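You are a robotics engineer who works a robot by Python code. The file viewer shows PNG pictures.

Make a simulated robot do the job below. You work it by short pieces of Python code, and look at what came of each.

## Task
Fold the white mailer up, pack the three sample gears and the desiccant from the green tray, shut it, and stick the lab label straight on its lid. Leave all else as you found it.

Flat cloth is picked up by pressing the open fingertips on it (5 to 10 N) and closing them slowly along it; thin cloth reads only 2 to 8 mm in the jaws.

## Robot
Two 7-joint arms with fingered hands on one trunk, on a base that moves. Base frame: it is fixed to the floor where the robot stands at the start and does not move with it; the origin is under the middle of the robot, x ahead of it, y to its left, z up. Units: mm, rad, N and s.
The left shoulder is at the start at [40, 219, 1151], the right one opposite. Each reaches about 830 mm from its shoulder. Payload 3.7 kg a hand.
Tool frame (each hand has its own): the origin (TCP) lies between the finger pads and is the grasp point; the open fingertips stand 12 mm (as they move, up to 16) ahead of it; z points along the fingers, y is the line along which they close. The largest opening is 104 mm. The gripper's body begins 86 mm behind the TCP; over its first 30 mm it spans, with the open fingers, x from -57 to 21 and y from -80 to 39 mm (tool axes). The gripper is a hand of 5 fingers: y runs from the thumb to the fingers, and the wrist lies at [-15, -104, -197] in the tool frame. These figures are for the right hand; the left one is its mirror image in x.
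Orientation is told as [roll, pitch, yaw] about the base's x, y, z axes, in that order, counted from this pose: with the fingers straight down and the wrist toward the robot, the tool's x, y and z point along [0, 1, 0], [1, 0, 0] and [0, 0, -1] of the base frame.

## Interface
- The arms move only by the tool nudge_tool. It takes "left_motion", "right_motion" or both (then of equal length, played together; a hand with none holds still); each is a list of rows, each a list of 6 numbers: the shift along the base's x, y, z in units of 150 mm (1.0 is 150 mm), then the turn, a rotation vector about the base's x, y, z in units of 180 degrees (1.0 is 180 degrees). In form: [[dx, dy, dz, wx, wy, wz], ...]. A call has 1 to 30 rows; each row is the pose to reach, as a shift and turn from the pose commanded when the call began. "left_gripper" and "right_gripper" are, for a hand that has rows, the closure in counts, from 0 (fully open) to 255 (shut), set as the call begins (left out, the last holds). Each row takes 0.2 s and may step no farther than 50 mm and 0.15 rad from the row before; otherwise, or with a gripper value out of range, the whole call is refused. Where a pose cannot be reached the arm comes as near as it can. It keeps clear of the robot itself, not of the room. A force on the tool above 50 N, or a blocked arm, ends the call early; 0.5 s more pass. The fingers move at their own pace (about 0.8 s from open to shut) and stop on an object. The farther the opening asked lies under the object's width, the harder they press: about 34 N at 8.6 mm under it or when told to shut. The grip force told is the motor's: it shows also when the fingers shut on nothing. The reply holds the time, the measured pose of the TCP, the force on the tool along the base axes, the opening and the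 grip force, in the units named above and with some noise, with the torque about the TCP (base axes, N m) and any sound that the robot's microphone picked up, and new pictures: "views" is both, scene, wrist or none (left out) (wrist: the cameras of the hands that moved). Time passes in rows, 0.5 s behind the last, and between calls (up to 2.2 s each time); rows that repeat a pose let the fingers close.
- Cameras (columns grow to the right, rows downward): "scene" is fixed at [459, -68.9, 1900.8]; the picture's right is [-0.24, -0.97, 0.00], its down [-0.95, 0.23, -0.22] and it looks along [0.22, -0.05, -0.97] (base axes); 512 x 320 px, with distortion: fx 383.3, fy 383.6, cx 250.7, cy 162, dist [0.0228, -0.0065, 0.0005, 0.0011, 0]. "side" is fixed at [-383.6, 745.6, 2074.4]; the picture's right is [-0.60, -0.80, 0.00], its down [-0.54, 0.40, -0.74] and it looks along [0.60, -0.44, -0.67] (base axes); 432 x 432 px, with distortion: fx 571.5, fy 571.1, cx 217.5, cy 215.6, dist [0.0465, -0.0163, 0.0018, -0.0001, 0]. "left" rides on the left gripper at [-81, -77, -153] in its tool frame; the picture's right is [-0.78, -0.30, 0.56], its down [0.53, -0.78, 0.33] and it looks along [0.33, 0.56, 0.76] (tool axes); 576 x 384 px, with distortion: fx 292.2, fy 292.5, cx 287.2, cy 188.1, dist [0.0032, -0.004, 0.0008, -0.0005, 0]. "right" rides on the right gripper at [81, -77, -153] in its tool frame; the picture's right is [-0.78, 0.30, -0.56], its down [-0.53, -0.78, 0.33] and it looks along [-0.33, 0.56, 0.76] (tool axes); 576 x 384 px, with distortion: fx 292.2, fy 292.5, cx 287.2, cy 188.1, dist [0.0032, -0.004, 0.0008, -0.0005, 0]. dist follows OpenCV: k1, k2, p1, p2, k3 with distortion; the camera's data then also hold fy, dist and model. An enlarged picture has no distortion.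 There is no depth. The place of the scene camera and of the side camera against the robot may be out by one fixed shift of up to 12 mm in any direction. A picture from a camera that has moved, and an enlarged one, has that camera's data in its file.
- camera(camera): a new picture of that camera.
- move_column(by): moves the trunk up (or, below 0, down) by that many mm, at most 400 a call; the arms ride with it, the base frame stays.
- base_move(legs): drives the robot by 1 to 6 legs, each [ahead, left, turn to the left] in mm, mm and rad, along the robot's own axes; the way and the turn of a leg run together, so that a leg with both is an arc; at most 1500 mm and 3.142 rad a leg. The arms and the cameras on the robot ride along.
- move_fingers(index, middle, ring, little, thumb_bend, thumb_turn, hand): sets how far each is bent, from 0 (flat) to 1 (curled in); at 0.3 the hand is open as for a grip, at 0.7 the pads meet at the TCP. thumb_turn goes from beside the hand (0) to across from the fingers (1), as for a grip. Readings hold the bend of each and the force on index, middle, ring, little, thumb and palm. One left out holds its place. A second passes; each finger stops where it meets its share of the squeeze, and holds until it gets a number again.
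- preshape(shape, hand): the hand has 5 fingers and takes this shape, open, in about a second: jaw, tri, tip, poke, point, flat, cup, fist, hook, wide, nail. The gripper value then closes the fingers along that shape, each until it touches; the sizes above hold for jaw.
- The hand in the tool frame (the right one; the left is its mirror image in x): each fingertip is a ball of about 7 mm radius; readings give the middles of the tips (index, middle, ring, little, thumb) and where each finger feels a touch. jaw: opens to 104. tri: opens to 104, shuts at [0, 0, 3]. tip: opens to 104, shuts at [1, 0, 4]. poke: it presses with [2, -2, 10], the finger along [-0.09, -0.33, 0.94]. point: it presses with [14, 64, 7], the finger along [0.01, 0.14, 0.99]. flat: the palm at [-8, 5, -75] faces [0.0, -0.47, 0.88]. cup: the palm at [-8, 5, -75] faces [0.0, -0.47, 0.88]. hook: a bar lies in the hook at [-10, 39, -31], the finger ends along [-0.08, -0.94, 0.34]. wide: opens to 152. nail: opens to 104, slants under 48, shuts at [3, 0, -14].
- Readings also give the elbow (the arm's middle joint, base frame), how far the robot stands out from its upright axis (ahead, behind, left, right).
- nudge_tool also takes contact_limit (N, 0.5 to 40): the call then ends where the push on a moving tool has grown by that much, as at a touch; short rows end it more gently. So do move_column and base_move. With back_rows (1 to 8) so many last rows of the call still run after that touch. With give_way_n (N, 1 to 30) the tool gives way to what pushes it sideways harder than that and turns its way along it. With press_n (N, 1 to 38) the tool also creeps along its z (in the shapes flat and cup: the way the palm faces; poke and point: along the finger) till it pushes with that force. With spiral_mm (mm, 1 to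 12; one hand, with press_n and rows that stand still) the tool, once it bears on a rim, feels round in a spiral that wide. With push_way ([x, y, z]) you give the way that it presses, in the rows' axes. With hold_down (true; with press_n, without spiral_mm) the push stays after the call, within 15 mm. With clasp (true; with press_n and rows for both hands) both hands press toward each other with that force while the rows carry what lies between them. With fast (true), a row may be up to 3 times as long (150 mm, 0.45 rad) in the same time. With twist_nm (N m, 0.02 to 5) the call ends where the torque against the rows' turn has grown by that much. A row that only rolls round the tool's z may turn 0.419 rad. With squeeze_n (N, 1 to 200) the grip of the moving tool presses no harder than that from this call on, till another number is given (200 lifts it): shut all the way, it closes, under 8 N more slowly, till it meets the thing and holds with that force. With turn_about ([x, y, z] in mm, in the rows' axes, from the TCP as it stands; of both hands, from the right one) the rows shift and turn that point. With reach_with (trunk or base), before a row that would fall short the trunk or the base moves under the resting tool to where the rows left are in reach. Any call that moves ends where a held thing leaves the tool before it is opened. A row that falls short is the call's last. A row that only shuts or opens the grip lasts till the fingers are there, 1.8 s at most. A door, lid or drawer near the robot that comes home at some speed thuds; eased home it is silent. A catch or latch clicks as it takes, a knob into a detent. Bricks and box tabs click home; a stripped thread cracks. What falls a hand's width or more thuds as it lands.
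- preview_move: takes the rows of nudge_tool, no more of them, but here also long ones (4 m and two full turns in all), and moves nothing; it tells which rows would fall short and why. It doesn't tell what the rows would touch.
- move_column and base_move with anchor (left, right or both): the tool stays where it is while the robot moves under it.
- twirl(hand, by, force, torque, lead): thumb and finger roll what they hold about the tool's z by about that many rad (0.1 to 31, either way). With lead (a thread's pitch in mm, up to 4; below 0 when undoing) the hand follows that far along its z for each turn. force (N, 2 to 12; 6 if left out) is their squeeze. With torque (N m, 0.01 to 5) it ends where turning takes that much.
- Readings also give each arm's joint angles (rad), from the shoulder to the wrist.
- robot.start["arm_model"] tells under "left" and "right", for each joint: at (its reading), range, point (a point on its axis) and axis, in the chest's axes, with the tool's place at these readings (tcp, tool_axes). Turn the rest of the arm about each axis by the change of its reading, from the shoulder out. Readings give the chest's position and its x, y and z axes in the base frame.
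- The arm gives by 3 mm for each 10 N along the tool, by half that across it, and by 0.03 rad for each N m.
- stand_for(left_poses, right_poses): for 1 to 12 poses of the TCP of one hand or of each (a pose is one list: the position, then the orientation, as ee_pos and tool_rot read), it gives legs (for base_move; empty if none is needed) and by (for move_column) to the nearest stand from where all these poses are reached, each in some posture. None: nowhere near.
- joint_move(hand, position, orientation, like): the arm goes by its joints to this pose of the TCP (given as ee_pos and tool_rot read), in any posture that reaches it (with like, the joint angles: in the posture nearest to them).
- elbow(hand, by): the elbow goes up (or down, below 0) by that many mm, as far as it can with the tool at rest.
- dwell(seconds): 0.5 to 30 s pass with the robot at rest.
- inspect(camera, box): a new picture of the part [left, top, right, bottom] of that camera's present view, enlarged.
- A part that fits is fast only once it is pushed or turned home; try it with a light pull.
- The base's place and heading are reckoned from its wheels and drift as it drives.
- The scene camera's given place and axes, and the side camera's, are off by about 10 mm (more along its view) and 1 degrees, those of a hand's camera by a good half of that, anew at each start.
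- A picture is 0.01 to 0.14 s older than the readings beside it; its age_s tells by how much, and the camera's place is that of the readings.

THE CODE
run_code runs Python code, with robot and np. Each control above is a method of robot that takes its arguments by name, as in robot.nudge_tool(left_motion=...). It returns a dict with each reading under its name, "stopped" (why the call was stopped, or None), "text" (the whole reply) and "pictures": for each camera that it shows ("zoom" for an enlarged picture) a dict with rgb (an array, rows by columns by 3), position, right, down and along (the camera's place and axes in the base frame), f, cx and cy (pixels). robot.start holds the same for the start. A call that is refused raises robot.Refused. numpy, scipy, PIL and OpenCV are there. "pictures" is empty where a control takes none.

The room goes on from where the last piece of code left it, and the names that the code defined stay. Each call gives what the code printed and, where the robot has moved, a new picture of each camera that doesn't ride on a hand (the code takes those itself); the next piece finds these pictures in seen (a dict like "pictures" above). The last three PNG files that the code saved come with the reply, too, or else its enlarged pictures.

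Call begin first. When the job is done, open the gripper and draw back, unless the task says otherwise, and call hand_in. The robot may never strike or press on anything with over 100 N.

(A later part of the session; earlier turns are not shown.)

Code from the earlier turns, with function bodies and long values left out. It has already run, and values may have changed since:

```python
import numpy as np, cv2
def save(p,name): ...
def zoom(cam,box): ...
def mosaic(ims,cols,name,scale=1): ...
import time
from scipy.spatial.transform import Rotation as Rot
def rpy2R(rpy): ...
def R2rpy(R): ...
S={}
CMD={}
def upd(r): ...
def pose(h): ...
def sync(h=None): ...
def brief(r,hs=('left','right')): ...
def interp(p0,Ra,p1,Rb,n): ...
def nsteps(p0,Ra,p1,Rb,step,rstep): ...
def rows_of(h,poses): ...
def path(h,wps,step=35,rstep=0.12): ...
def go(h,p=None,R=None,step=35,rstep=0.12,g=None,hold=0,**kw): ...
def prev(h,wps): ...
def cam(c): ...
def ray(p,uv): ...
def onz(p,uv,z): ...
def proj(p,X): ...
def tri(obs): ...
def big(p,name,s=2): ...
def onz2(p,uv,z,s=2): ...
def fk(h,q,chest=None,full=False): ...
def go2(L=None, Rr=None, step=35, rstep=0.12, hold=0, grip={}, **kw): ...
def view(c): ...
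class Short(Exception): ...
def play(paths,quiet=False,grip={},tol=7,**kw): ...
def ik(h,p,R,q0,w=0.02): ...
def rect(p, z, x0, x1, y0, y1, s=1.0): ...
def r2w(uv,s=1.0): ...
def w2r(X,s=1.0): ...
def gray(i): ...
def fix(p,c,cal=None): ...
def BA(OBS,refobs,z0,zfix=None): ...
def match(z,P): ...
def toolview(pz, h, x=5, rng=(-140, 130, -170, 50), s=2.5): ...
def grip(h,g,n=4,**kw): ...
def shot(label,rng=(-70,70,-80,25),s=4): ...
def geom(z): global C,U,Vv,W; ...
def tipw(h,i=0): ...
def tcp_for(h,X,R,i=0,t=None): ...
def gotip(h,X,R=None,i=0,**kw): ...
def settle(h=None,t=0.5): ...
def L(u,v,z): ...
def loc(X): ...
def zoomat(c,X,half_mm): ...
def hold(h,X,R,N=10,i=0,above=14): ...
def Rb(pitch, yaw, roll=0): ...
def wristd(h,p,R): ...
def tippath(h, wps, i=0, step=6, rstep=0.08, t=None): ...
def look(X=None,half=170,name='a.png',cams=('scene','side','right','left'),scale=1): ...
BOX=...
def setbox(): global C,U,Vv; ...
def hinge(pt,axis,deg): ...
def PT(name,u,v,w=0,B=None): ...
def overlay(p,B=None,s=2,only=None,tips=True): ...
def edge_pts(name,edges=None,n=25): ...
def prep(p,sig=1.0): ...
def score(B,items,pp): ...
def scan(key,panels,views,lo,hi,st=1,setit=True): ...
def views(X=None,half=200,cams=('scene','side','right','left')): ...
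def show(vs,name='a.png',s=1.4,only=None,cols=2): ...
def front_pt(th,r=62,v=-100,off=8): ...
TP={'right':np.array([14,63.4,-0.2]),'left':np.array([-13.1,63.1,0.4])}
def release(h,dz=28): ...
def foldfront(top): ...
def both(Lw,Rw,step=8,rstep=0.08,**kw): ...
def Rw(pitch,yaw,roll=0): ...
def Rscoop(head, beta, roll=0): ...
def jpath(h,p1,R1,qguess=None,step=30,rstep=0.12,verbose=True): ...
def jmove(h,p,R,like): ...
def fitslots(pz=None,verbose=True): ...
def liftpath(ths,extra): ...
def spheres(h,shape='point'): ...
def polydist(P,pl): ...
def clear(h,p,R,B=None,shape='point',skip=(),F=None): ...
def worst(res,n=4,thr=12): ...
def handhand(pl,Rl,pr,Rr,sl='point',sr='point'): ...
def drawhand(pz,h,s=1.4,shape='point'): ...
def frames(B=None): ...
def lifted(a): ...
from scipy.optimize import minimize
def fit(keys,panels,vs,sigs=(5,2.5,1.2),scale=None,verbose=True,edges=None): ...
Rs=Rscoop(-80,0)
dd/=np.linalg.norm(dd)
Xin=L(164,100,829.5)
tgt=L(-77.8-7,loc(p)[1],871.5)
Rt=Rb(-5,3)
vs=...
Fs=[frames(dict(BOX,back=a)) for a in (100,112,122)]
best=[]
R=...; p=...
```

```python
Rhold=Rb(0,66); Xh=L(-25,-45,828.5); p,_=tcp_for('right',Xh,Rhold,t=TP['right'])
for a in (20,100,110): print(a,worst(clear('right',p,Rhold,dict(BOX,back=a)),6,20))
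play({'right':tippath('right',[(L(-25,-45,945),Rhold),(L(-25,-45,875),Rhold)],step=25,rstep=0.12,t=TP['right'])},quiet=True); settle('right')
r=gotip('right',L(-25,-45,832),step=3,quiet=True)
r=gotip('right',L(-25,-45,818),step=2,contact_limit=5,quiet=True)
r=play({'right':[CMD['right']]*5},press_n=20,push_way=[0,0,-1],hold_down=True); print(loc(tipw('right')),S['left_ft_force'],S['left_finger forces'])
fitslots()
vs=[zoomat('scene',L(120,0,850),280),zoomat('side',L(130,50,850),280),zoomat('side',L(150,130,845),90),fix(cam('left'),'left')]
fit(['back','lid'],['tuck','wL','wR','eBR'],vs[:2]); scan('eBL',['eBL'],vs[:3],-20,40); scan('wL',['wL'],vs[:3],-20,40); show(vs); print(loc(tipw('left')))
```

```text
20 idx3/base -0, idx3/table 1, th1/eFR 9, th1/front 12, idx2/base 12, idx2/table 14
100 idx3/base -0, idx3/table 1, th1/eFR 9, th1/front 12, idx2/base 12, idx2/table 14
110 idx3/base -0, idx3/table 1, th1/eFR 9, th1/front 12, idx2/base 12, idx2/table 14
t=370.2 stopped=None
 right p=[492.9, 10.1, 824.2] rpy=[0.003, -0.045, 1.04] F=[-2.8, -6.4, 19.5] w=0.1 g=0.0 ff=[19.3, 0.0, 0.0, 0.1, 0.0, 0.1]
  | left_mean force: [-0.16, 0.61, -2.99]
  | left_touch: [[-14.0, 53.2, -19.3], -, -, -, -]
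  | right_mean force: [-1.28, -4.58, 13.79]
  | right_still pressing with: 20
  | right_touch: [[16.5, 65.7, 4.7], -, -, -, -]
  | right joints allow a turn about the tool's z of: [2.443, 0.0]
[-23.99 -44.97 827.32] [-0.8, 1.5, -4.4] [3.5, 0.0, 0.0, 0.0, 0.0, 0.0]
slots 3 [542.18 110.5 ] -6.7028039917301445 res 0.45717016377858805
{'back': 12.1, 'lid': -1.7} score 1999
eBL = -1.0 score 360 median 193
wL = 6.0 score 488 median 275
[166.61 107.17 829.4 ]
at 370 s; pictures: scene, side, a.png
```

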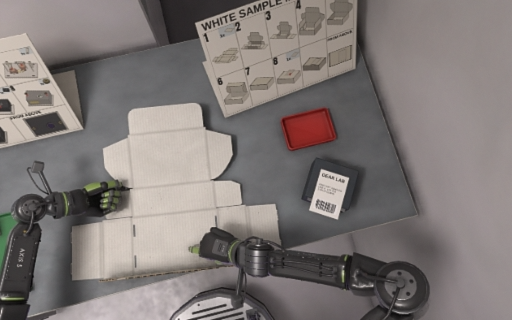

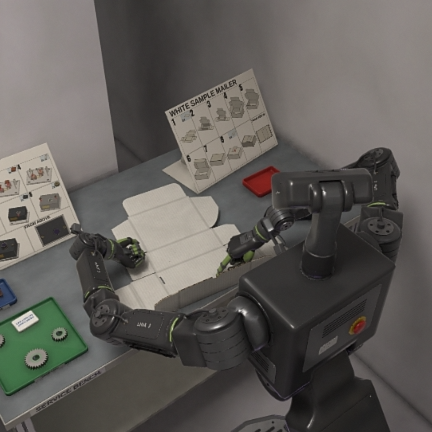

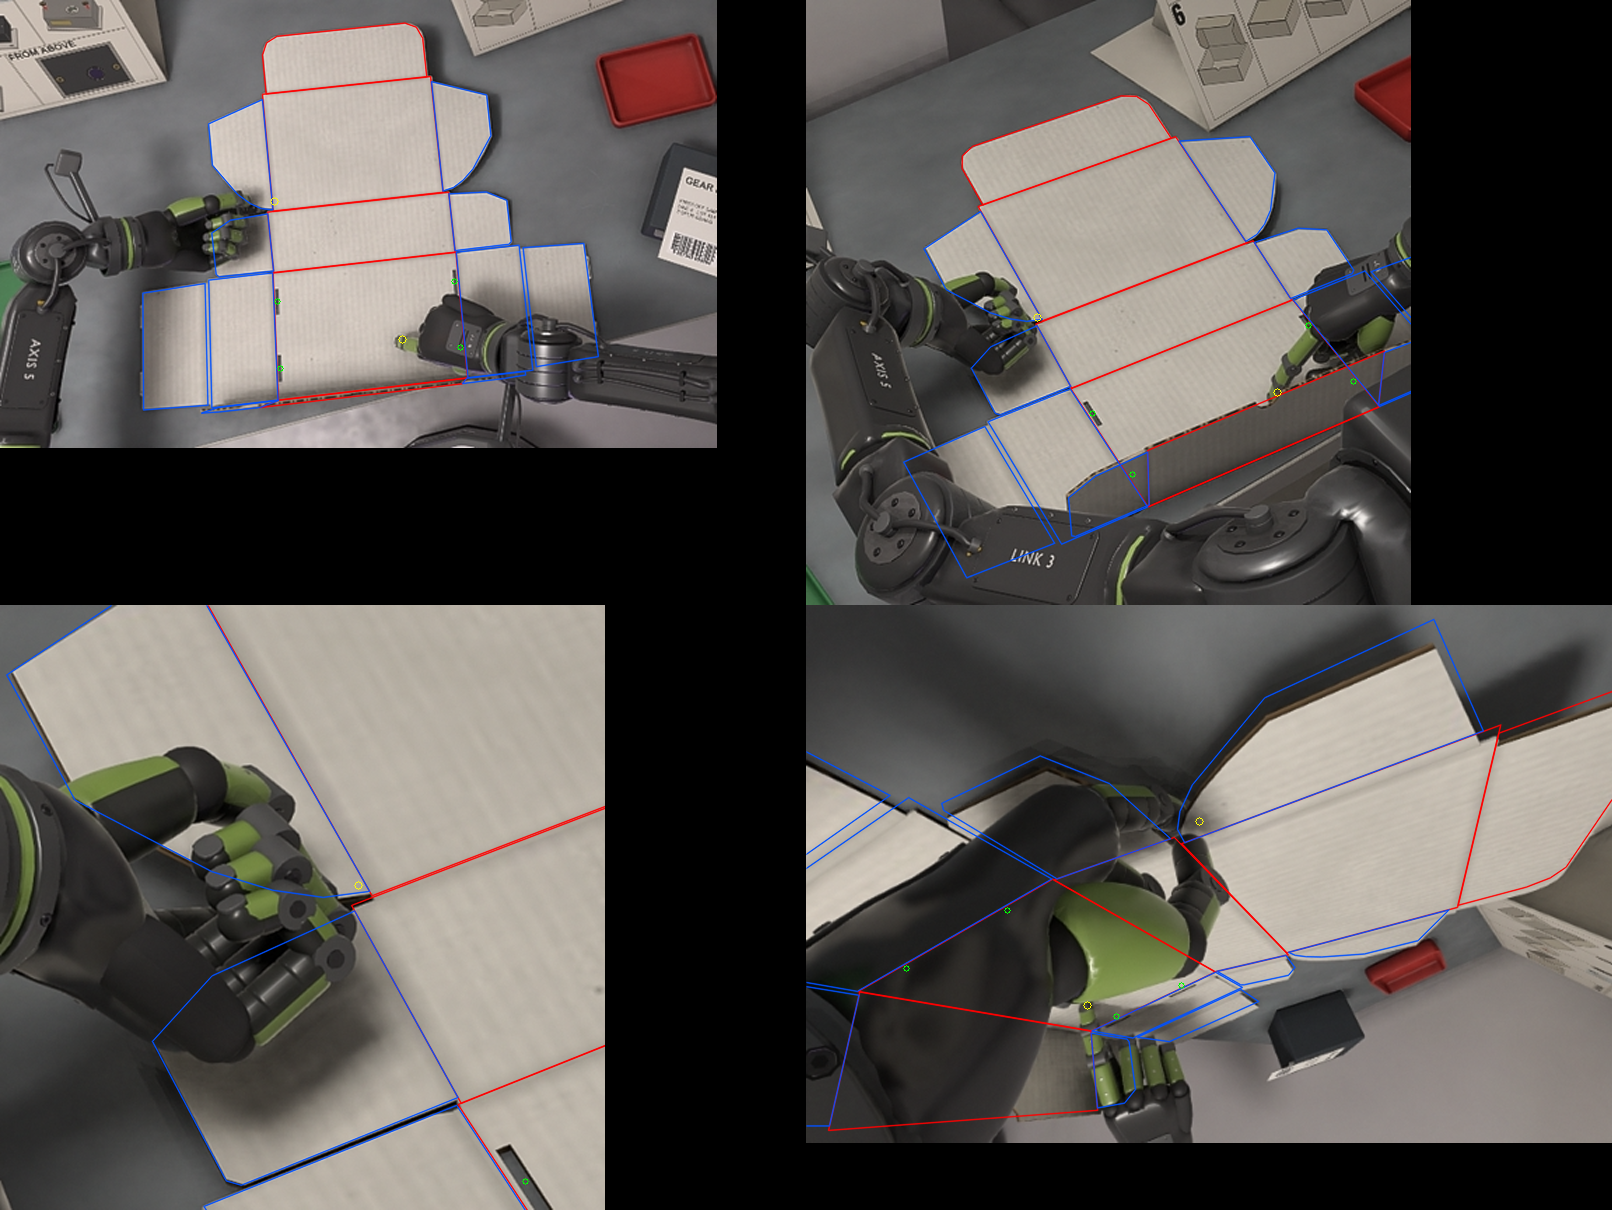

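```python
def Qback(th): return Rot.from_rotvec(-Vv*np.radians(th)).as_matrix()
def backpose(th,x):
    head,beta,roll,u,v=x
    R=Qback(th)@Rscoop(head,beta,roll); X=PT('back',u,v,-7.8,dict(BOX,back=th,lid=0)); return X-R@TP['left'],R
def opt_back(th,x0,xprev):
    F=frames(dict(BOX,back=th,lid=0,wL=0,eBL=0))
    def f(x):
        p,R=backpose(th,x); res=clear('left',p,R,F=F); c=0
        for (a,b),dv in res.items():
            need=(-0.5 if b in('back','lid','wL','eBL') else 2) if a.startswith('idx') else (5 if b in('eBL','wL','lid','back') else 12)
            c+=max(0,need-dv)**2
        c+=max(0,wristd('left',p,R)-580)**2*0.1+0.02*(x[3]-150)**2+0.05*(x[4]-96)**2+0.004*np.sum((x[:3]-xprev[:3])**2)
        return c
    s=minimize(f,x0,method='Nelder-Mead',options=dict(initial_simplex=np.vstack([x0,x0+np.diag([6,6,10,5,4.])]),maxfev=200,xatol=0.5,fatol=0.05))
    return s.x,s.fun
x=np.array([-80,0,-12,163,104.]); PLAN={}
q=np.array(S['left_joint angles']); print(q)
t0=time.time()
for th in (20,30,45,60,75,90,100,110):
    x,c=opt_back(th,x,x.copy()); PLAN[th]=x.copy(); p,R=backpose(th,x); q,e,er=ik('left',p,R,q)
    print(th,x,round(c,1),round(wristd('left',p,R)),q,worst(clear('left',p,R,dict(BOX,back=th,lid=0,wL=0,eBL=0)),6),handhand(p,R,*pose('right')))
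print(time.time()-t0)
```

```text
[ 1.03  0.4  -0.91  0.83 -1.3   1.27 -1.41]
20 [-80.49 -10.83 -10.25 164.63 104.71] 23.0 582 [ 0.93  0.39 -0.76  0.76 -1.16  1.3  -1.77] idx2/wL -4, idx3/wL -2, idx1/eBL -1, idx3/lid -0, idx2/eBL 1, idx2/back 2 (218, 'lit1', 'idx3')
30 [-83.31 -11.93 -16.68 160.7  101.28] 13.6 582 [ 0.94  0.39 -0.75  0.76 -1.15  1.36 -1.85] idx2/wL -3, idx3/wL -2, idx1/eBL -1, idx3/lid -1, idx2/back -0, idx3/back 0 (217, 'idx3', 'idx3')
45 [-91.93 -14.94 -22.45 153.37  98.88] 3.3 581 [ 0.97  0.4  -0.77  0.77 -1.17  1.45 -2.03] idx2/back -2, idx2/wL -1, idx3/back -1, idx2/eBL -1, idx3/wL -1, idx3/lid -0 (205, 'idx3', 'idx3')
60 [-101.49  -17.51  -15.72  150.38   97.02] 1.2 553 [ 0.88  0.49 -0.73  1.01 -1.23  1.36 -2.3 ] idx2/back -1, idx2/wL -1, idx3/back -1, idx2/lid -1, idx2/eBL -0, idx1/wL -0 (195, 'idx3', 'idx3')
75 [-102.6   -17.68  -14.6   149.62   96.48] 0.5 518 [ 0.72  0.58 -0.66  1.26 -1.25  1.21 -2.48] idx2/back -1, idx2/lid -1, idx3/back -1, idx2/wL -1, idx2/eBL -1, idx1/wL -0 (185, 'idx3', 'idx3')
90 [-103.01  -17.83  -14.19  149.81   96.93] 0.5 491 [ 0.56  0.62 -0.57  1.41 -1.25  1.08 -2.72] idx2/back -1, idx2/wL -1, idx3/back -1, idx2/lid -1, idx2/eBL -1, idx1/wL -0 (176, 'idx3', 'idx3')
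100 [-105.19  -18.14  -12.88  149.04   96.83] 0.4 478 [ 0.47  0.63 -0.51  1.48 -1.26  1.01 -2.92] idx2/back -1, idx1/wL -1, idx2/wL -1, idx3/back -1, idx2/lid -1, idx2/eBL -0 (168, 'idx3', 'idx3')
110 [-105.19  -18.14  -12.88  149.04   96.83] 0.4 472 [ 0.28  0.38 -0.13  1.56 -1.57  1.21 -3.  ] idx2/back -1, idx1/wL -1, idx2/wL -1, idx3/back -1, idx2/lid -1, idx2/eBL -0 (161, 'idx3', 'idx3')
15.60869812965393
at 370 s; pictures: none, as the robot has not moved
```

```python
SCH=np.array([[12,-80,0,-12,166,107],[20,-80,-6,-14,164,104],[30,-83,-11,-18,160,101],[45,-91,-15,-24,153,98],[60,-98,-17,-28,150,96],[75,-101,-17,-32,149,96],[90,-102,-17,-36,149,96],[108,-102,-17,-40,149,96]])
def sch(th): return np.array([np.interp(th,SCH[:,0],SCH[:,k]) for k in range(1,6)])
q=np.array(S['left_joint angles'])
for th in (45,60,75,90,108):
    p,R=backpose(th,sch(th)); q,e,er=ik('left',p,R,q); print(th,round(wristd('left',p,R)),q,worst(clear('left',p,R,dict(BOX,back=th,lid=0,wL=0,eBL=0)),7))
sync('left'); p,R=backpose(12,sch(12)); print(p-CMD['left'][0],Rot.from_matrix(R@CMD['left'][1].T).magnitude())
print(robot.preview_move(left_motion=rows_of('left',[backpose(th,sch(th)) for th in range(16,109,4)]))['text'])
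for a,b in ((14,22),(24,32),(34,46)):
    r=play({'left':[backpose(th,sch(th)) for th in range(a,b+1,2)]},quiet=True,tol=10)
    print(b,loc(tipw('left')),S['left_fingertips'][0],S['left_ft_force'],S['left_finger forces'],r.get('left_touch'),S['right_ft_force'])
fitslots(); BOX.update(back=46)
vs=[zoomat('scene',L(120,0,870),280),zoomat('side',L(130,50,880),280),zoomat('side',tipw('left'),90),fix(cam('left'),'left')]
fit(['back','lid'],['tuck','wR','eBR'],vs[:2]); scan('eBL',['eBL'],vs[:3],-20,40); scan('wL',['wL'],vs[:3],-20,40); show(vs)
```

```text
45 582 [ 0.98  0.4  -0.77  0.76 -1.16  1.46 -2.01] idx2/back -2, idx2/wL -1, idx3/back -1, idx2/eBL -1, idx3/wL -1, idx3/lid -1, idx2/lid -0
60 560 [ 0.95  0.47 -0.79  0.96 -1.23  1.43 -2.1 ] idx2/back -1, idx2/lid -1, idx3/back -0, idx2/wL -0, idx3/lid -0, idx2/eBL -0, idx1/wL -0
75 519 [ 0.85  0.58 -0.77  1.24 -1.3   1.29 -2.13] idx1/wL -1, idx2/back -1, idx2/lid -1, idx2/wL -0, idx3/back -0, idx3/lid -0, idx2/eBL 0
90 478 [ 0.73  0.68 -0.73  1.48 -1.37  1.13 -2.18] th3/wL -1, idx1/wL -1, idx2/back -1, idx2/lid -0, idx2/wL -0, idx3/back -0, idx3/lid 0
108 437 [ 0.54  0.76 -0.66  1.68 -1.43  0.91 -2.34] th3/wL -3, idx1/wL -1, idx2/back -0, idx2/lid -0, idx2/wL -0, idx3/back 0, idx3/lid 0
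[-0.2   3.11  2.49] 0.039749325414749105
every row is in reach
left fingertips at the last pose, as now bent (base frame): [[618.0, 200.0, 893.0], [566.0, 275.0, 917.0], [561.0, 285.0, 907.0], [558.0, 295.0, 898.0], [598.0, 230.0, 918.0]]
22 [162.81 106.82 848.72] [-15.0, 61.8, -0.5] [1.4, 1.7, -2.8] [4.3, 0.0, 0.0, 0.0, 0.0, 0.0] [[-13.2, 58.3, 1.3], None, None, None, None] [-3.8, -7.5, 21.6]
32 [151.33 102.55 857.67] [-12.9, 62.9, 0.8] [2.7, 0.6, -3.5] [4.4, 0.1, 0.0, 0.0, 0.0, 0.0] [[-11.9, 58.0, -1.1], None, None, None, None] [-2.4, -6.3, 21.5]
46 [138.32  99.1  873.38] [-13.1, 60.6, 0.5] [3.9, 0.6, -2.1] [4.2, 0.0, 0.1, 0.0, 0.1, 0.0] [[-12.1, 57.1, 2.2], None, None, None, None] [-2.7, -5.6, 20.2]
slots 3 [542.13 110.7 ] -6.614544041753861 res 0.4728577246347154
{'back': 48.1, 'lid': -4.2} score 1564
eBL = 1.0 score 271 median 212
wL = -1.0 score 503 median 262
at 375 s; pictures: scene, side, a.png
```

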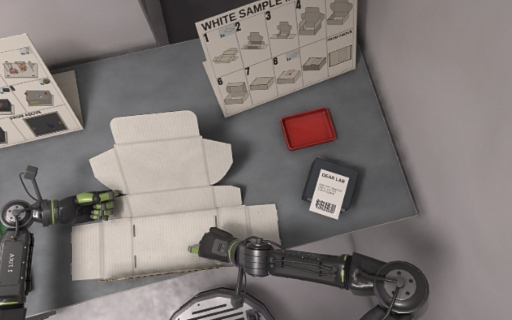

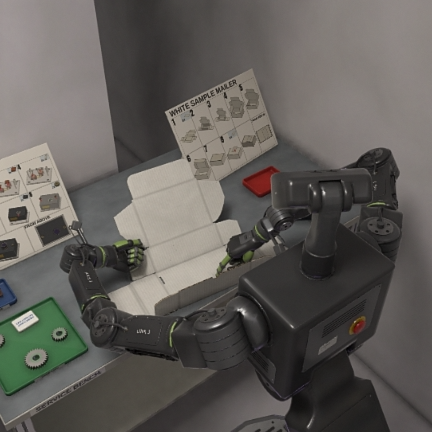

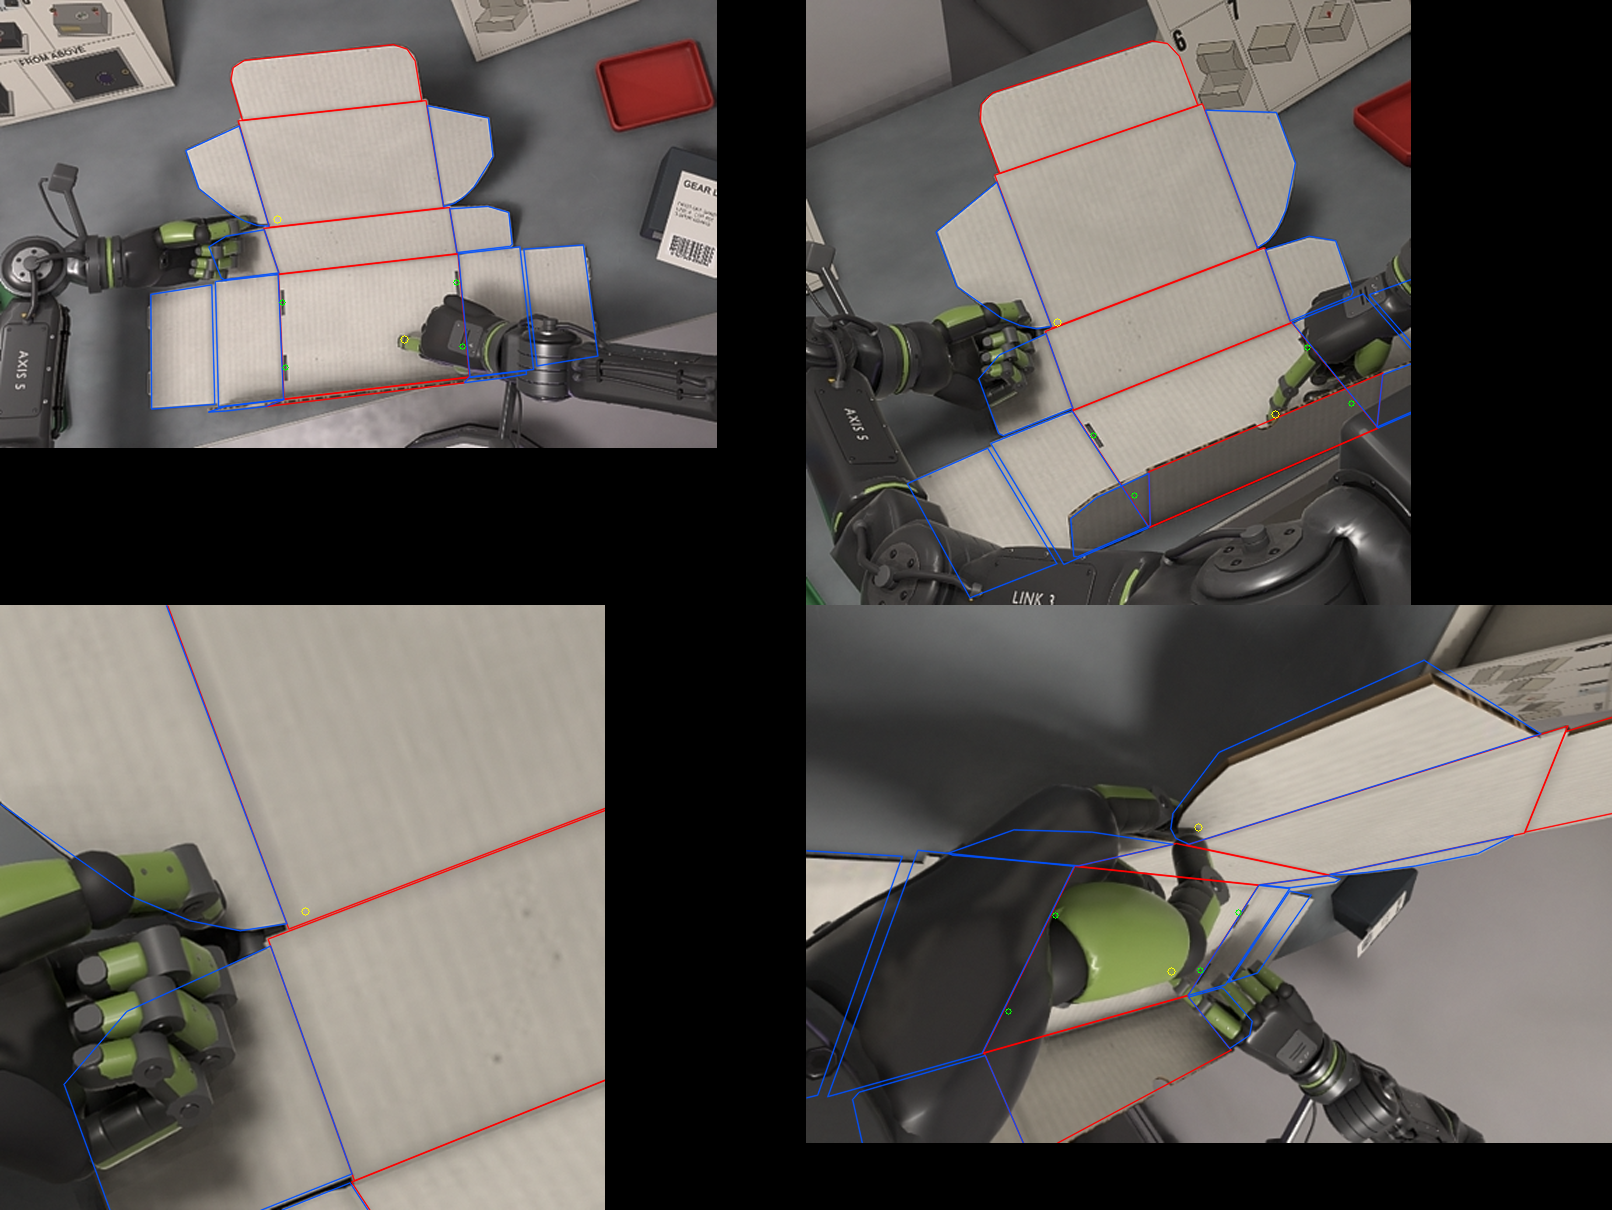

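```python
SCH[5:,3]=[-30,-30,-30]
for a,b in ((49,64),(67,82),(85,97),(100,108)):
    r=play({'left':[backpose(th,sch(th)) for th in list(range(a,b,3))+[b]]},quiet=True,tol=10)
    print(b,loc(tipw('left')),S['left_fingertips'][0],S['left_ft_force'],S['left_finger forces'],r.get('left_touch'),S['right_ft_force'],S['left_joint angles'])
BOX.update(back=110,lid=0)
vs=[zoomat('scene',L(20,0,900),280),zoomat('side',L(30,50,920),280),zoomat('side',tipw('left'),90),fix(cam('left'),'left')]
fit(['back','lid'],['tuck','wR','wL'],vs[:2]); show(vs)
```

```text
64 [116.34  96.72 886.32] [-12.9, 61.1, 0.6] [3.3, 0.6, -1.4] [3.8, 0.0, 0.0, 0.1, 0.0, 0.0] [[-11.7, 57.7, 1.4], None, None, None, None] [-1.9, -5.9, 19.7] [0.916, 0.518, -0.782, 1.066, -1.234, 1.374, -2.114]
82 [ 94.01  96.22 896.22] [-12.9, 61.1, 0.6] [2.4, 0.9, 1.0] [3.4, 0.0, 0.1, 0.0, 0.0, 0.1] [[-11.8, 59.2, 0.4], None, None, None, None] [-2.4, -4.1, 19.9] [0.768, 0.646, -0.731, 1.381, -1.3, 1.178, -2.224]
97 [ 77.87  96.11 897.34] [-13.7, 61.8, 0.3] [3.3, 0.4, 0.4] [2.7, 0.0, 0.0, 0.0, 0.0, 0.0] [[-11.5, 58.4, 0.9], None, None, None, None] [-2.0, -5.1, 21.1] [0.599, 0.716, -0.66, 1.564, -1.333, 0.993, -2.423]
108 [ 62.73  96.95 895.94] [-13.7, 61.8, 0.3] [2.5, -0.1, 2.3] [2.5, 0.1, 0.1, 0.1, 0.0, 0.1] [[-11.0, 59.3, 0.9], None, None, None, None] [-0.7, -4.2, 18.7] [0.456, 0.731, -0.59, 1.641, -1.321, 0.874, -2.641]
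{'back': 107.2, 'lid': -1.8} score 888
at 381 s; pictures: scene, side, a.png
```

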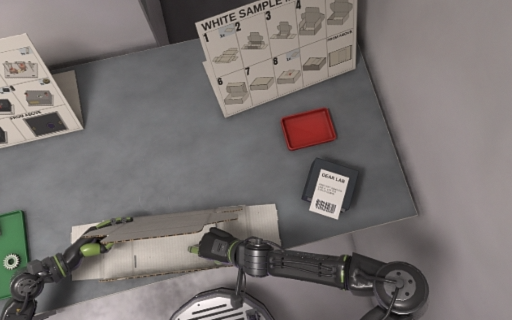

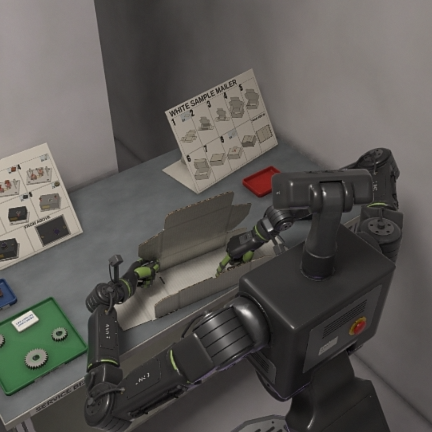

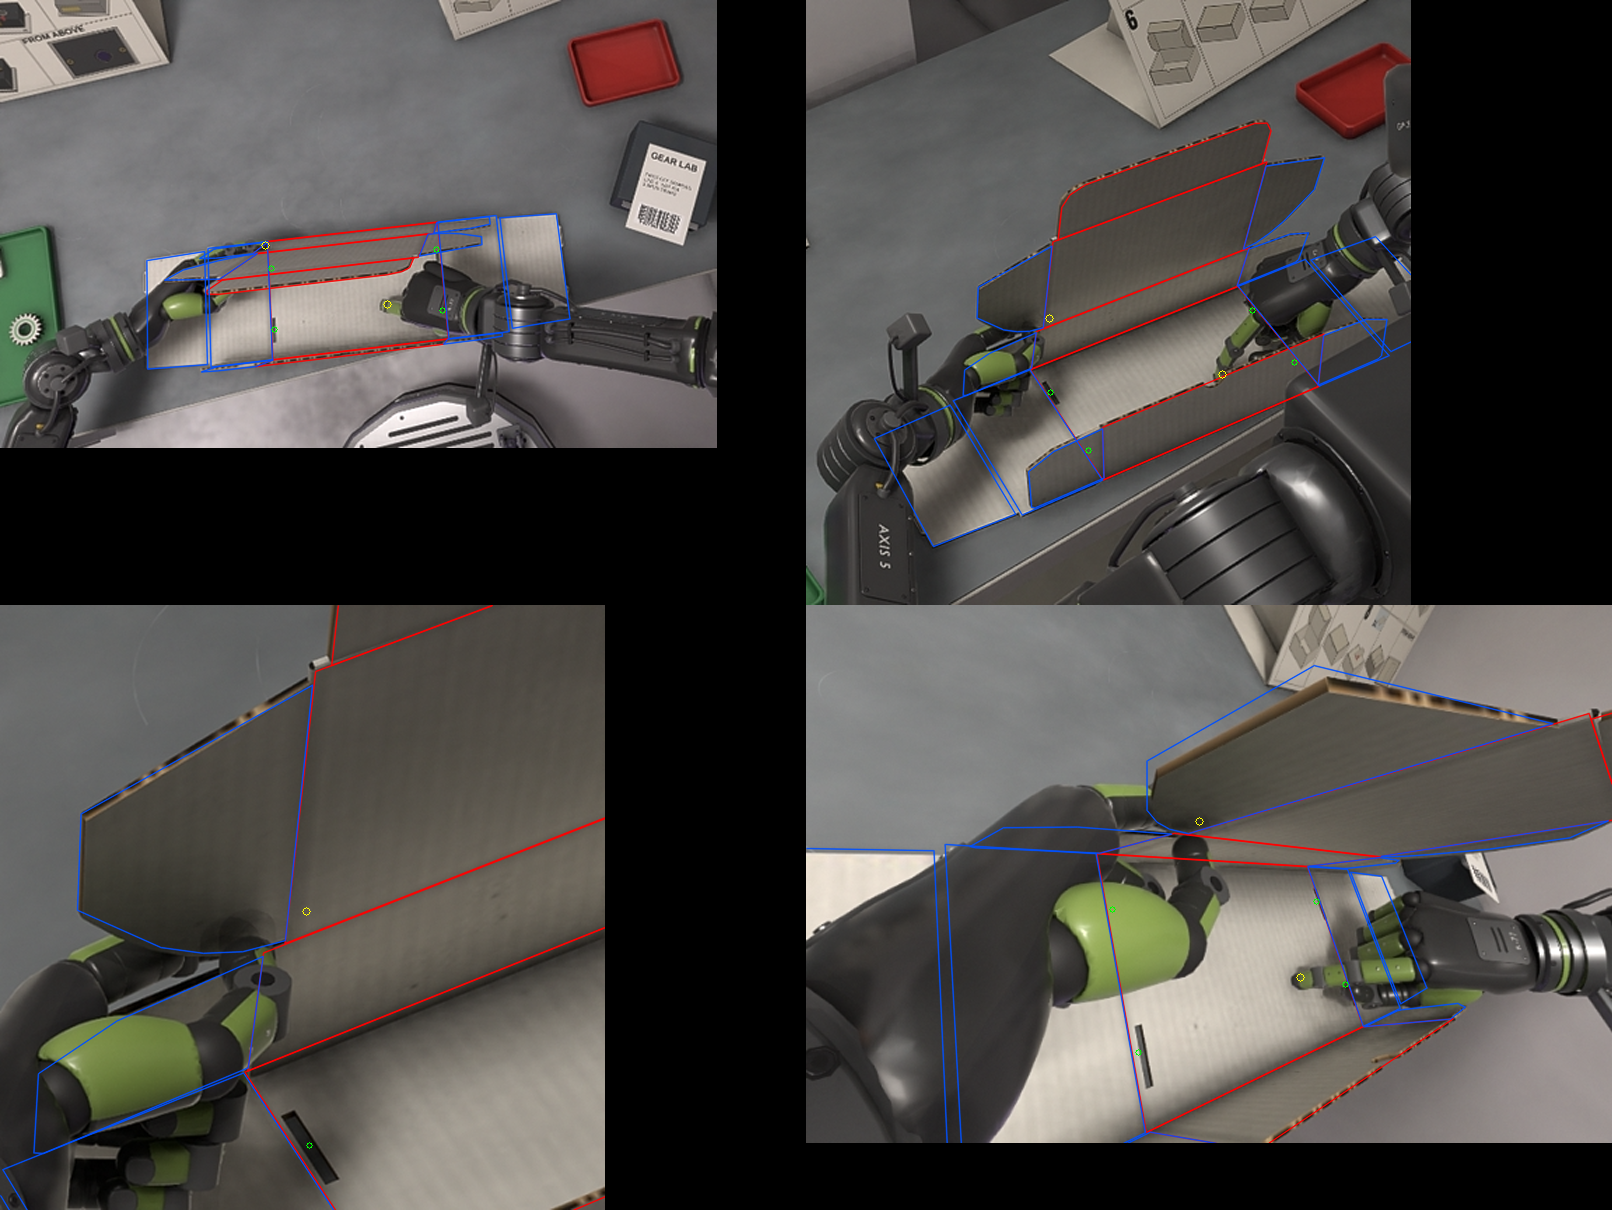

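```python
r=play({'left':[backpose(th,sch(th)) for th in range(104,67,-4)]},tol=10); print(S['left_finger forces'])
BOX.update(back=68,lid=0)
vs=[zoomat('scene',L(60,0,900),280),zoomat('side',L(80,50,920),280)]
fit(['back','lid'],['tuck','wR','wL'],vs[:2]); th=BOX['back']
p,R=backpose(th-3,sch(th-3)); p=p+Vv*0
ps=[(p,R)]+[(p+Vv*s_+[0,0,s_*0.1],R) for s_ in range(10,121,10)]
print([worst(clear('left',pp,RR),2) for pp,RR in ps[::3]])
```

```text
t=383.9 stopped=None
 left p=[620.3, 213.8, 929.2] rpy=[-1.507, 0.917, -0.405] F=[0.9, -0.3, -0.2] w=96.2 g=0.1 ff=[0.6, 0.1, 0.1, 0.0, 0.1, 0.0]
  | left_touch: [[-12.3, 56.9, 2.0], -, -, -, -]
  | right_still pressing with: 20
  | right_touch: [[15.7, 67.2, 4.8], -, -, -, -]
  | left joints allow a turn about the tool's z of: [0.698, -0.873]
[0.6, 0.1, 0.1, 0.0, 0.1, 0.0]
{'back': 69.5, 'lid': -1.4} score 1351
['th3/wL -3, idx1/wL 3', 'th3/wL 2, idx3/eBL 4', 'idx3/eBL 4, idx2/eBL 7', '', '']
at 384 s; pictures: scene, side, 555_zoom.png, 556_zoom.png
```

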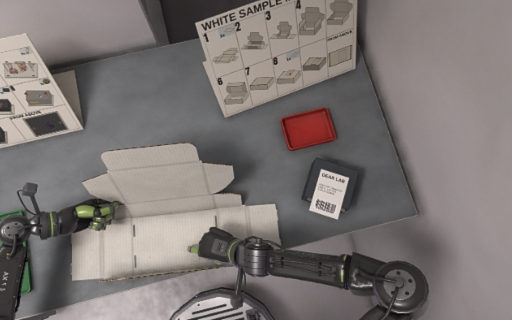

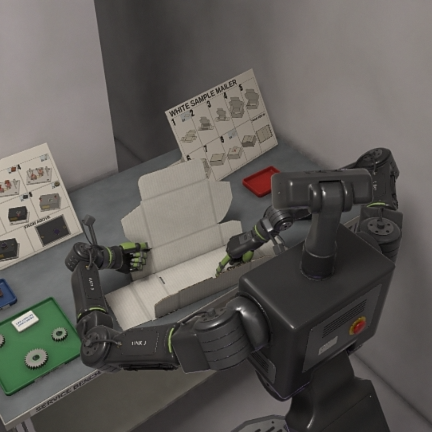

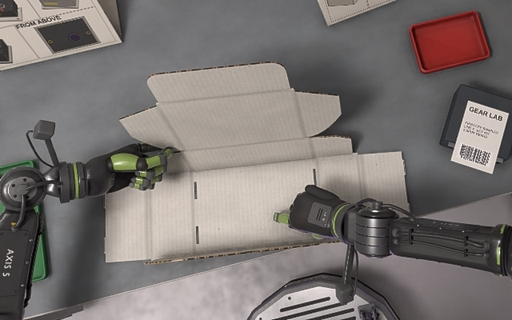

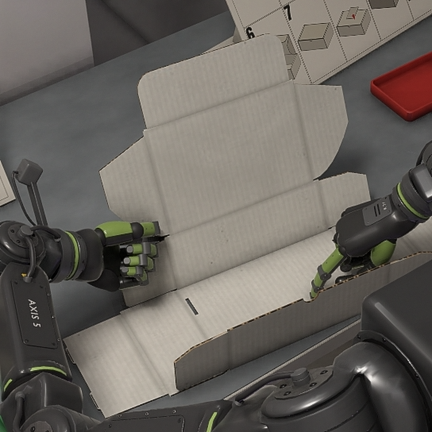

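```python
r=play({'left':[backpose(th,sch(th)) for th in (65,62)]},tol=10,quiet=True); print(S['left_finger forces'])
p,R=CMD['left']; play({'left':[(p+Vv*s_+[0,0,s_*0.1],R) for s_ in range(8,121,8)]},quiet=True); settle('left')
fitslots(); vs=views(L(60,0,900),270); fit(['back','lid','tuck'],['tuck','wR','wL','eBL','eBR'],vs[:2]); show(vs)
def pose2(th,x):
    yw,pit,rol,u,v=x
    X=PT('back',u,v,-7.8,dict(BOX,back=th,lid=0)); R=Rb(pit,yw,rol); return X-R@TP['left'],R
def opt2(th,x0,xprev):
    F=frames(dict(BOX,back=th,lid=0,wL=0,eBL=0))
    def f(x):
        p,R=pose2(th,x); res=clear('left',p,R,F=F); c=0
        for (a,b),dv in res.items():
            need=(-0.5 if a=='idx3' and b=='back' else 2) if a.startswith('idx') else (7 if a.startswith('th') else 10)
            c+=max(0,need-dv)**2
        c+=max(0,wristd('left',p,R)-575)**2*0.1+0.03*(x[3]-143)**2+0.03*(x[4]-90)**2+0.004*np.sum((x[:3]-xprev[:3])**2)
        return c
    s=minimize(f,x0,method='Nelder-Mead',options=dict(initial_simplex=np.vstack([x0,x0+np.diag([8,8,10,5,5.])]),maxfev=300,xatol=0.5,fatol=0.05))
    return s.x,s.fun
x=np.array([-105,-20,0,143,90.])
for th in (136,120,105,90,78,64):
    x,c=opt2(th,x,x.copy()); p,R=pose2(th,x)
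    print(th,x,round(c,1),round(wristd('left',p,R)),worst(clear('left',p,R,dict(BOX,back=th,lid=0,wL=0,eBL=0)),6))
```

```text
[0.2, 0.1, 0.1, 0.0, 0.1, 0.0]
slots 3 [542.05 110.8 ] -6.630149289815867 res 0.4713943244581219
{'back': 63.5, 'lid': -1.8, 'tuck': 0.7} score 2174
136 [-102.95  -17.02    1.76  143.22   90.15] 0.1 575 idx3/back -0, idx3/lid 6, idx2/back 9, idx2/lid 10
120 [-101.49  -15.56    3.35  143.13   90.17] 0.0 575 idx3/back -1, idx3/lid 5, idx2/back 6, idx2/lid 6, idx2/wL 10, idx3/wL 10
105 [-103.     -7.38    4.88  143.03   90.16] 0.4 575 idx3/back -1, idx3/lid 3, idx2/lid 3, idx2/back 3, th3/wL 7, idx2/wL 7
90 [-101.73   14.56   -4.38  143.78   94.18] 49.3 590 idx3/back -1, idx2/lid 1, idx3/lid 1, idx2/back 2, idx1/lid 2, th3/wL 2
78 [-77.86  22.52 -21.69 132.74 135.12] 295.0 618 idx3/eBL -1, idx2/eBL 2, th3/wL 5, idx1/wL 5, p1/wL 5, idx2/wL 5
64 [-45.51 -12.35 -35.9  154.85 132.46] 72.2 576 idx3/eBL 0, idx2/wL 1, idx1/wL 2, idx3/wL 2, idx2/eBL 5, mid1/eBL 9
at 389 s; pictures: scene, side, a.png
```

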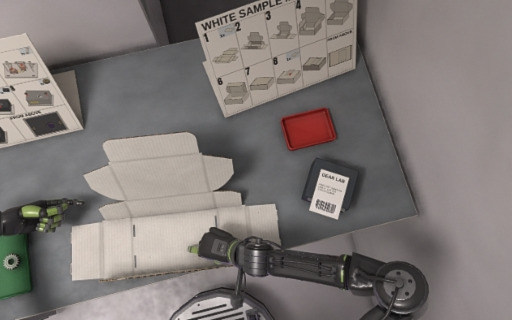

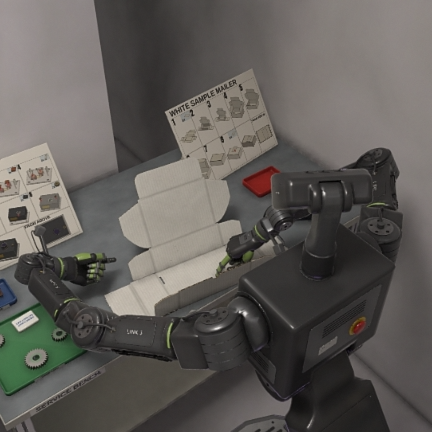

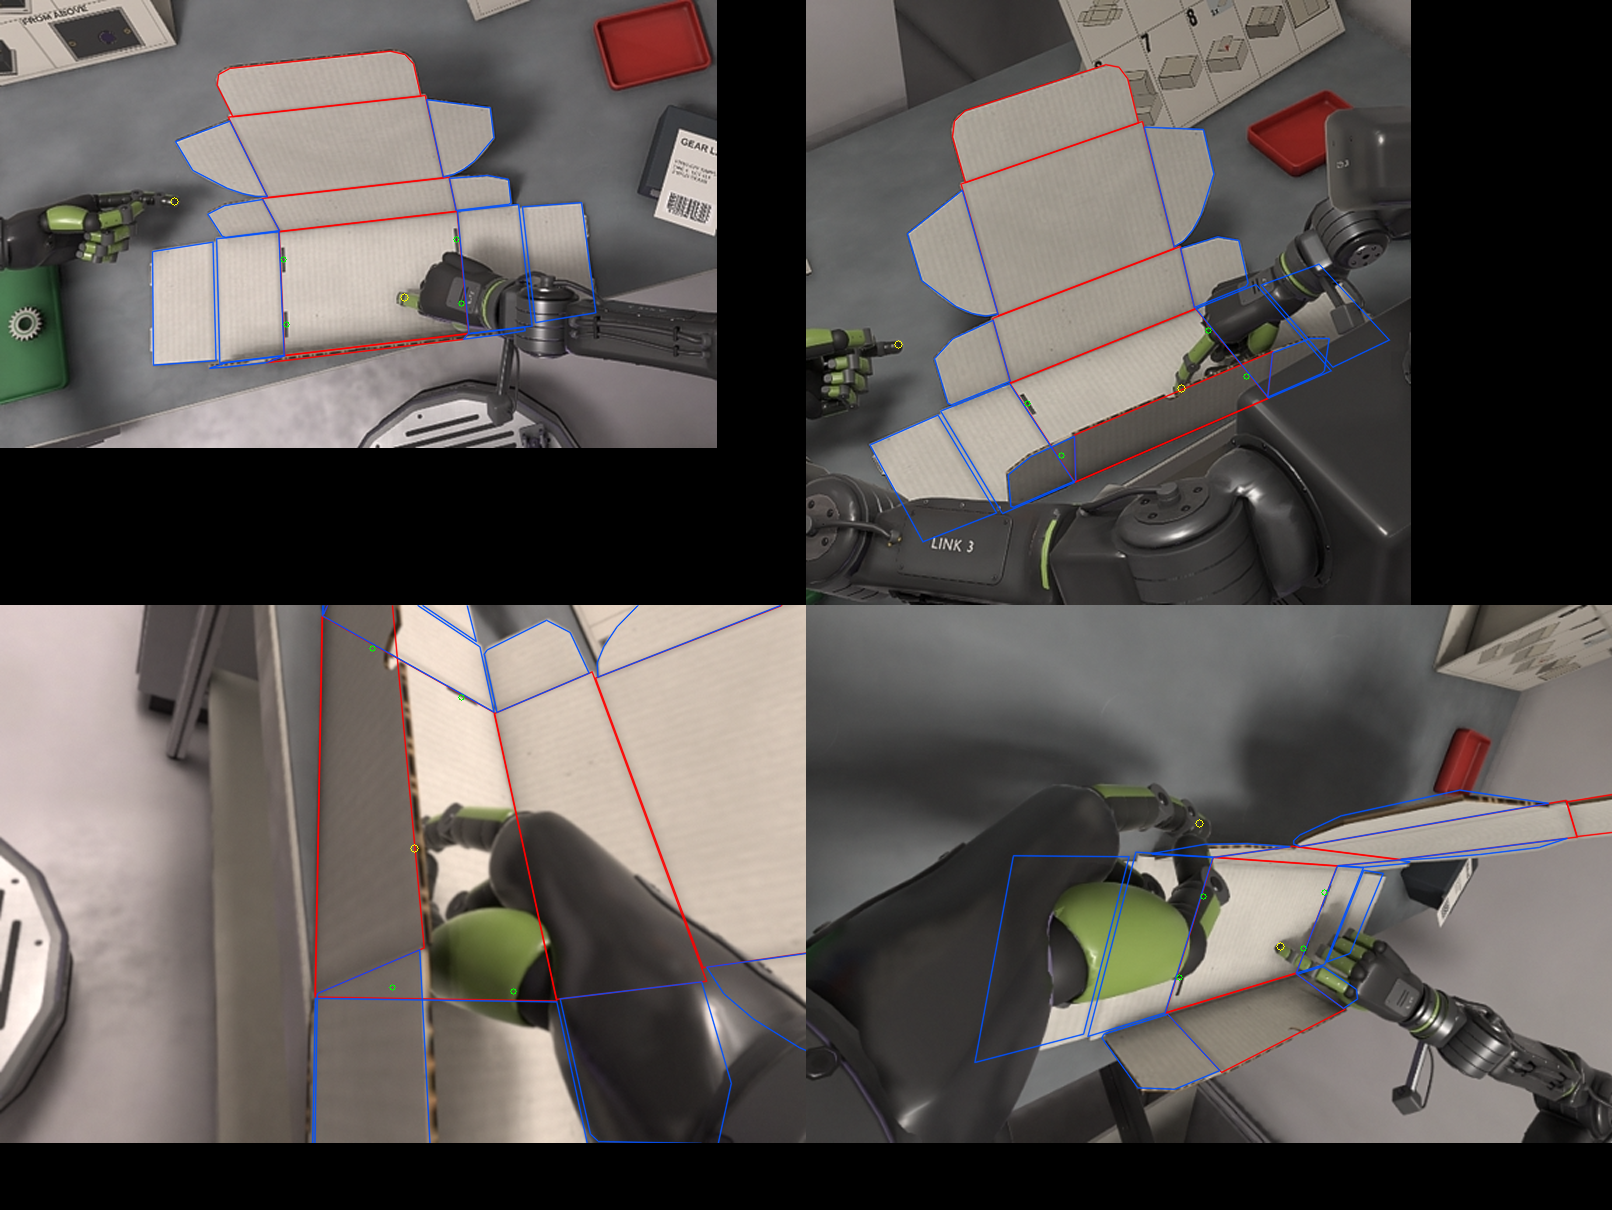

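```python
release('right',30)
play({'right':tippath('right',[(L(-25,-45,950),None),([470,-40,970],Rw(0,45))],step=25,rstep=0.12,t=TP['right'])},quiet=True)
play({'left':tippath('left',[([660,380,960],None),([610,430,1040],None)],step=25,t=TP['left'])},quiet=True)
p,R=tcp_for('left',[570,400,1040],Rw(0,-80),t=TP['left'])
jmove('left',p,R,[0.9,1.1,-0.7,1.7,1.8,-1.4,-0.8])
r=upd(robot.base_move(legs=[[0,0,float(np.radians(-25))]],anchor='both')); settle(); brief(r); print(S['robot x, y, heading'],S['chest position'],S['left_joint angles'],S['right_joint angles'])
```

```text
ik [ 1.17  0.99 -0.7   1.39  1.83 -1.72 -0.99] 0.0037882119544124936 2.466911057091399e-05
t=402.7 stopped=None
 left p=[572.0, 464.8, 1041.3] rpy=[0.001, 0.004, -1.396] F=[-0.3, 0.5, 0.0] w=96.2 g=0.0 ff=[0.0, 0.0, 0.0, 0.0, 0.0, 0.1]
[1.194, 1.007, -0.733, 1.391, 1.845, -1.712, -0.993] [303.4, 613.4, 1118.6]
t=407.2 stopped=None
 left p=[571.7, 466.1, 1041.4] rpy=[0.001, -0.005, -1.394] F=[-0.4, 0.3, 0.0] w=96.2 g=0.0 ff=[0.0, 0.0, 0.0, 0.0, 0.0, 0.0]
 right p=[433.8, -93.7, 969.4] rpy=[-0.001, 0.001, 0.782] F=[-0.4, 0.6, 0.0] w=95.8 g=0.0 ff=[0.1, 0.1, 0.0, 0.1, 0.0, 0.1]
[90.5, 130.4, -0.434] [92.5, 129.3, 1167.8] [0.867, 1.969, -0.927, 1.67, 2.438, -1.302, -1.279] [1.854, 0.775, -1.913, 2.068, 1.651, -0.709, 0.049]
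at 407 s; pictures: scene, side
```

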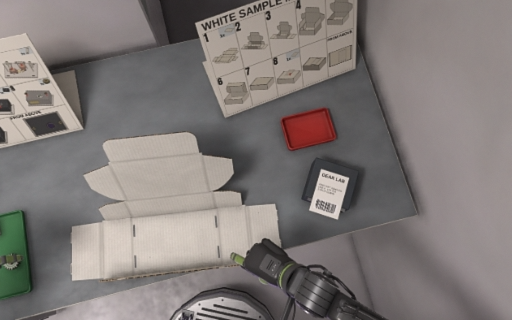

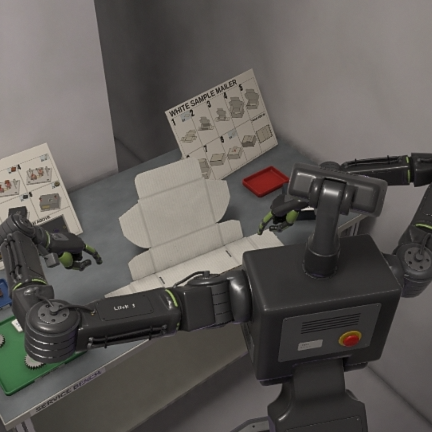

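```python
gotip('left',[580,390,1000],quiet=True); settle(); print(tipw('left'))
vs=[zoomat('scene',tipw('right'),70),zoomat('side',tipw('left'),70),fix(cam('right'),'right'),fix(cam('left'),'left')]; show(vs)
x=np.array([-103,-17,2,143,90.]); PL2={}
for th in (136,120,105,90,78,62):
    x,c=opt2(th,x,x.copy()); p,R=pose2(th,x); PL2[th]=x.copy()
    print(th,x,round(c,1),round(wristd('left',p,R)),worst(clear('left',p,R,dict(BOX,back=th,lid=0,wL=0,eBL=0)),6))
for pit,yw in [(-30,25),(-20,25),(-30,40),(-15,10)]:
    R=Rb(pit,yw); p,_=tcp_for('right',L(-87,80,832),R,t=TP['right']); print(pit,yw,round(wristd('right',p,R)),worst(clear('right',p,R,dict(BOX,back=138,lid=4)),6,25))
```

```text
[579.78 390.55 998.3 ]
136 [-103.  -17.    2.  143.   90.] 0.0 493 idx3/back -0, idx3/lid 6, idx2/back 9, idx2/lid 10
120 [-103.  -17.    2.  143.   90.] 0.0 505 idx3/back -1, idx3/lid 5, idx2/back 7, idx2/lid 7, idx2/wL 10, idx3/wL 11
105 [-102.99  -17.08    1.53  143.01   89.98] 0.1 520 idx3/back -1, idx3/lid 4, idx2/back 4, idx2/lid 4, idx2/wL 7, idx3/wL 8
90 [-105.47  -18.12   -0.37  142.87   89.97] 0.2 552 idx3/back -1, idx2/back 2, idx2/lid 2, idx3/lid 3, idx2/wL 5, idx1/wL 5
78 [-109.98   -5.38   -9.26  139.5    89.3 ] 3.6 577 idx3/back -1, idx2/back 1, idx2/lid 1, idx3/lid 2, idx1/lid 2, idx1/wL 3
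62 [-86.7   -7.74 -33.   141.61  91.5 ] 261.1 614 th3/wL -2, idx3/back -1, idx2/back 1, idx2/lid 1, idx3/lid 1, idx1/wL 2
-30 25 371 idx3/front 1, idx3/table 5, idx3/base 6, idx2/front 10, idx2/table 13, idx2/base 19
-20 25 359 idx3/front 1, idx3/table 5, idx3/base 6, idx2/front 8, idx2/table 15, idx2/base 19
-30 40 369 idx3/front 1, idx3/table 5, idx3/base 6, idx2/front 8, idx2/table 13, rng1/table 14
-15 10 377 idx3/front 1, idx3/table 5, idx3/base 6, idx2/front 8, idx2/table 15, idx1/front 19
at 409 s; pictures: scene, side, a.png
```

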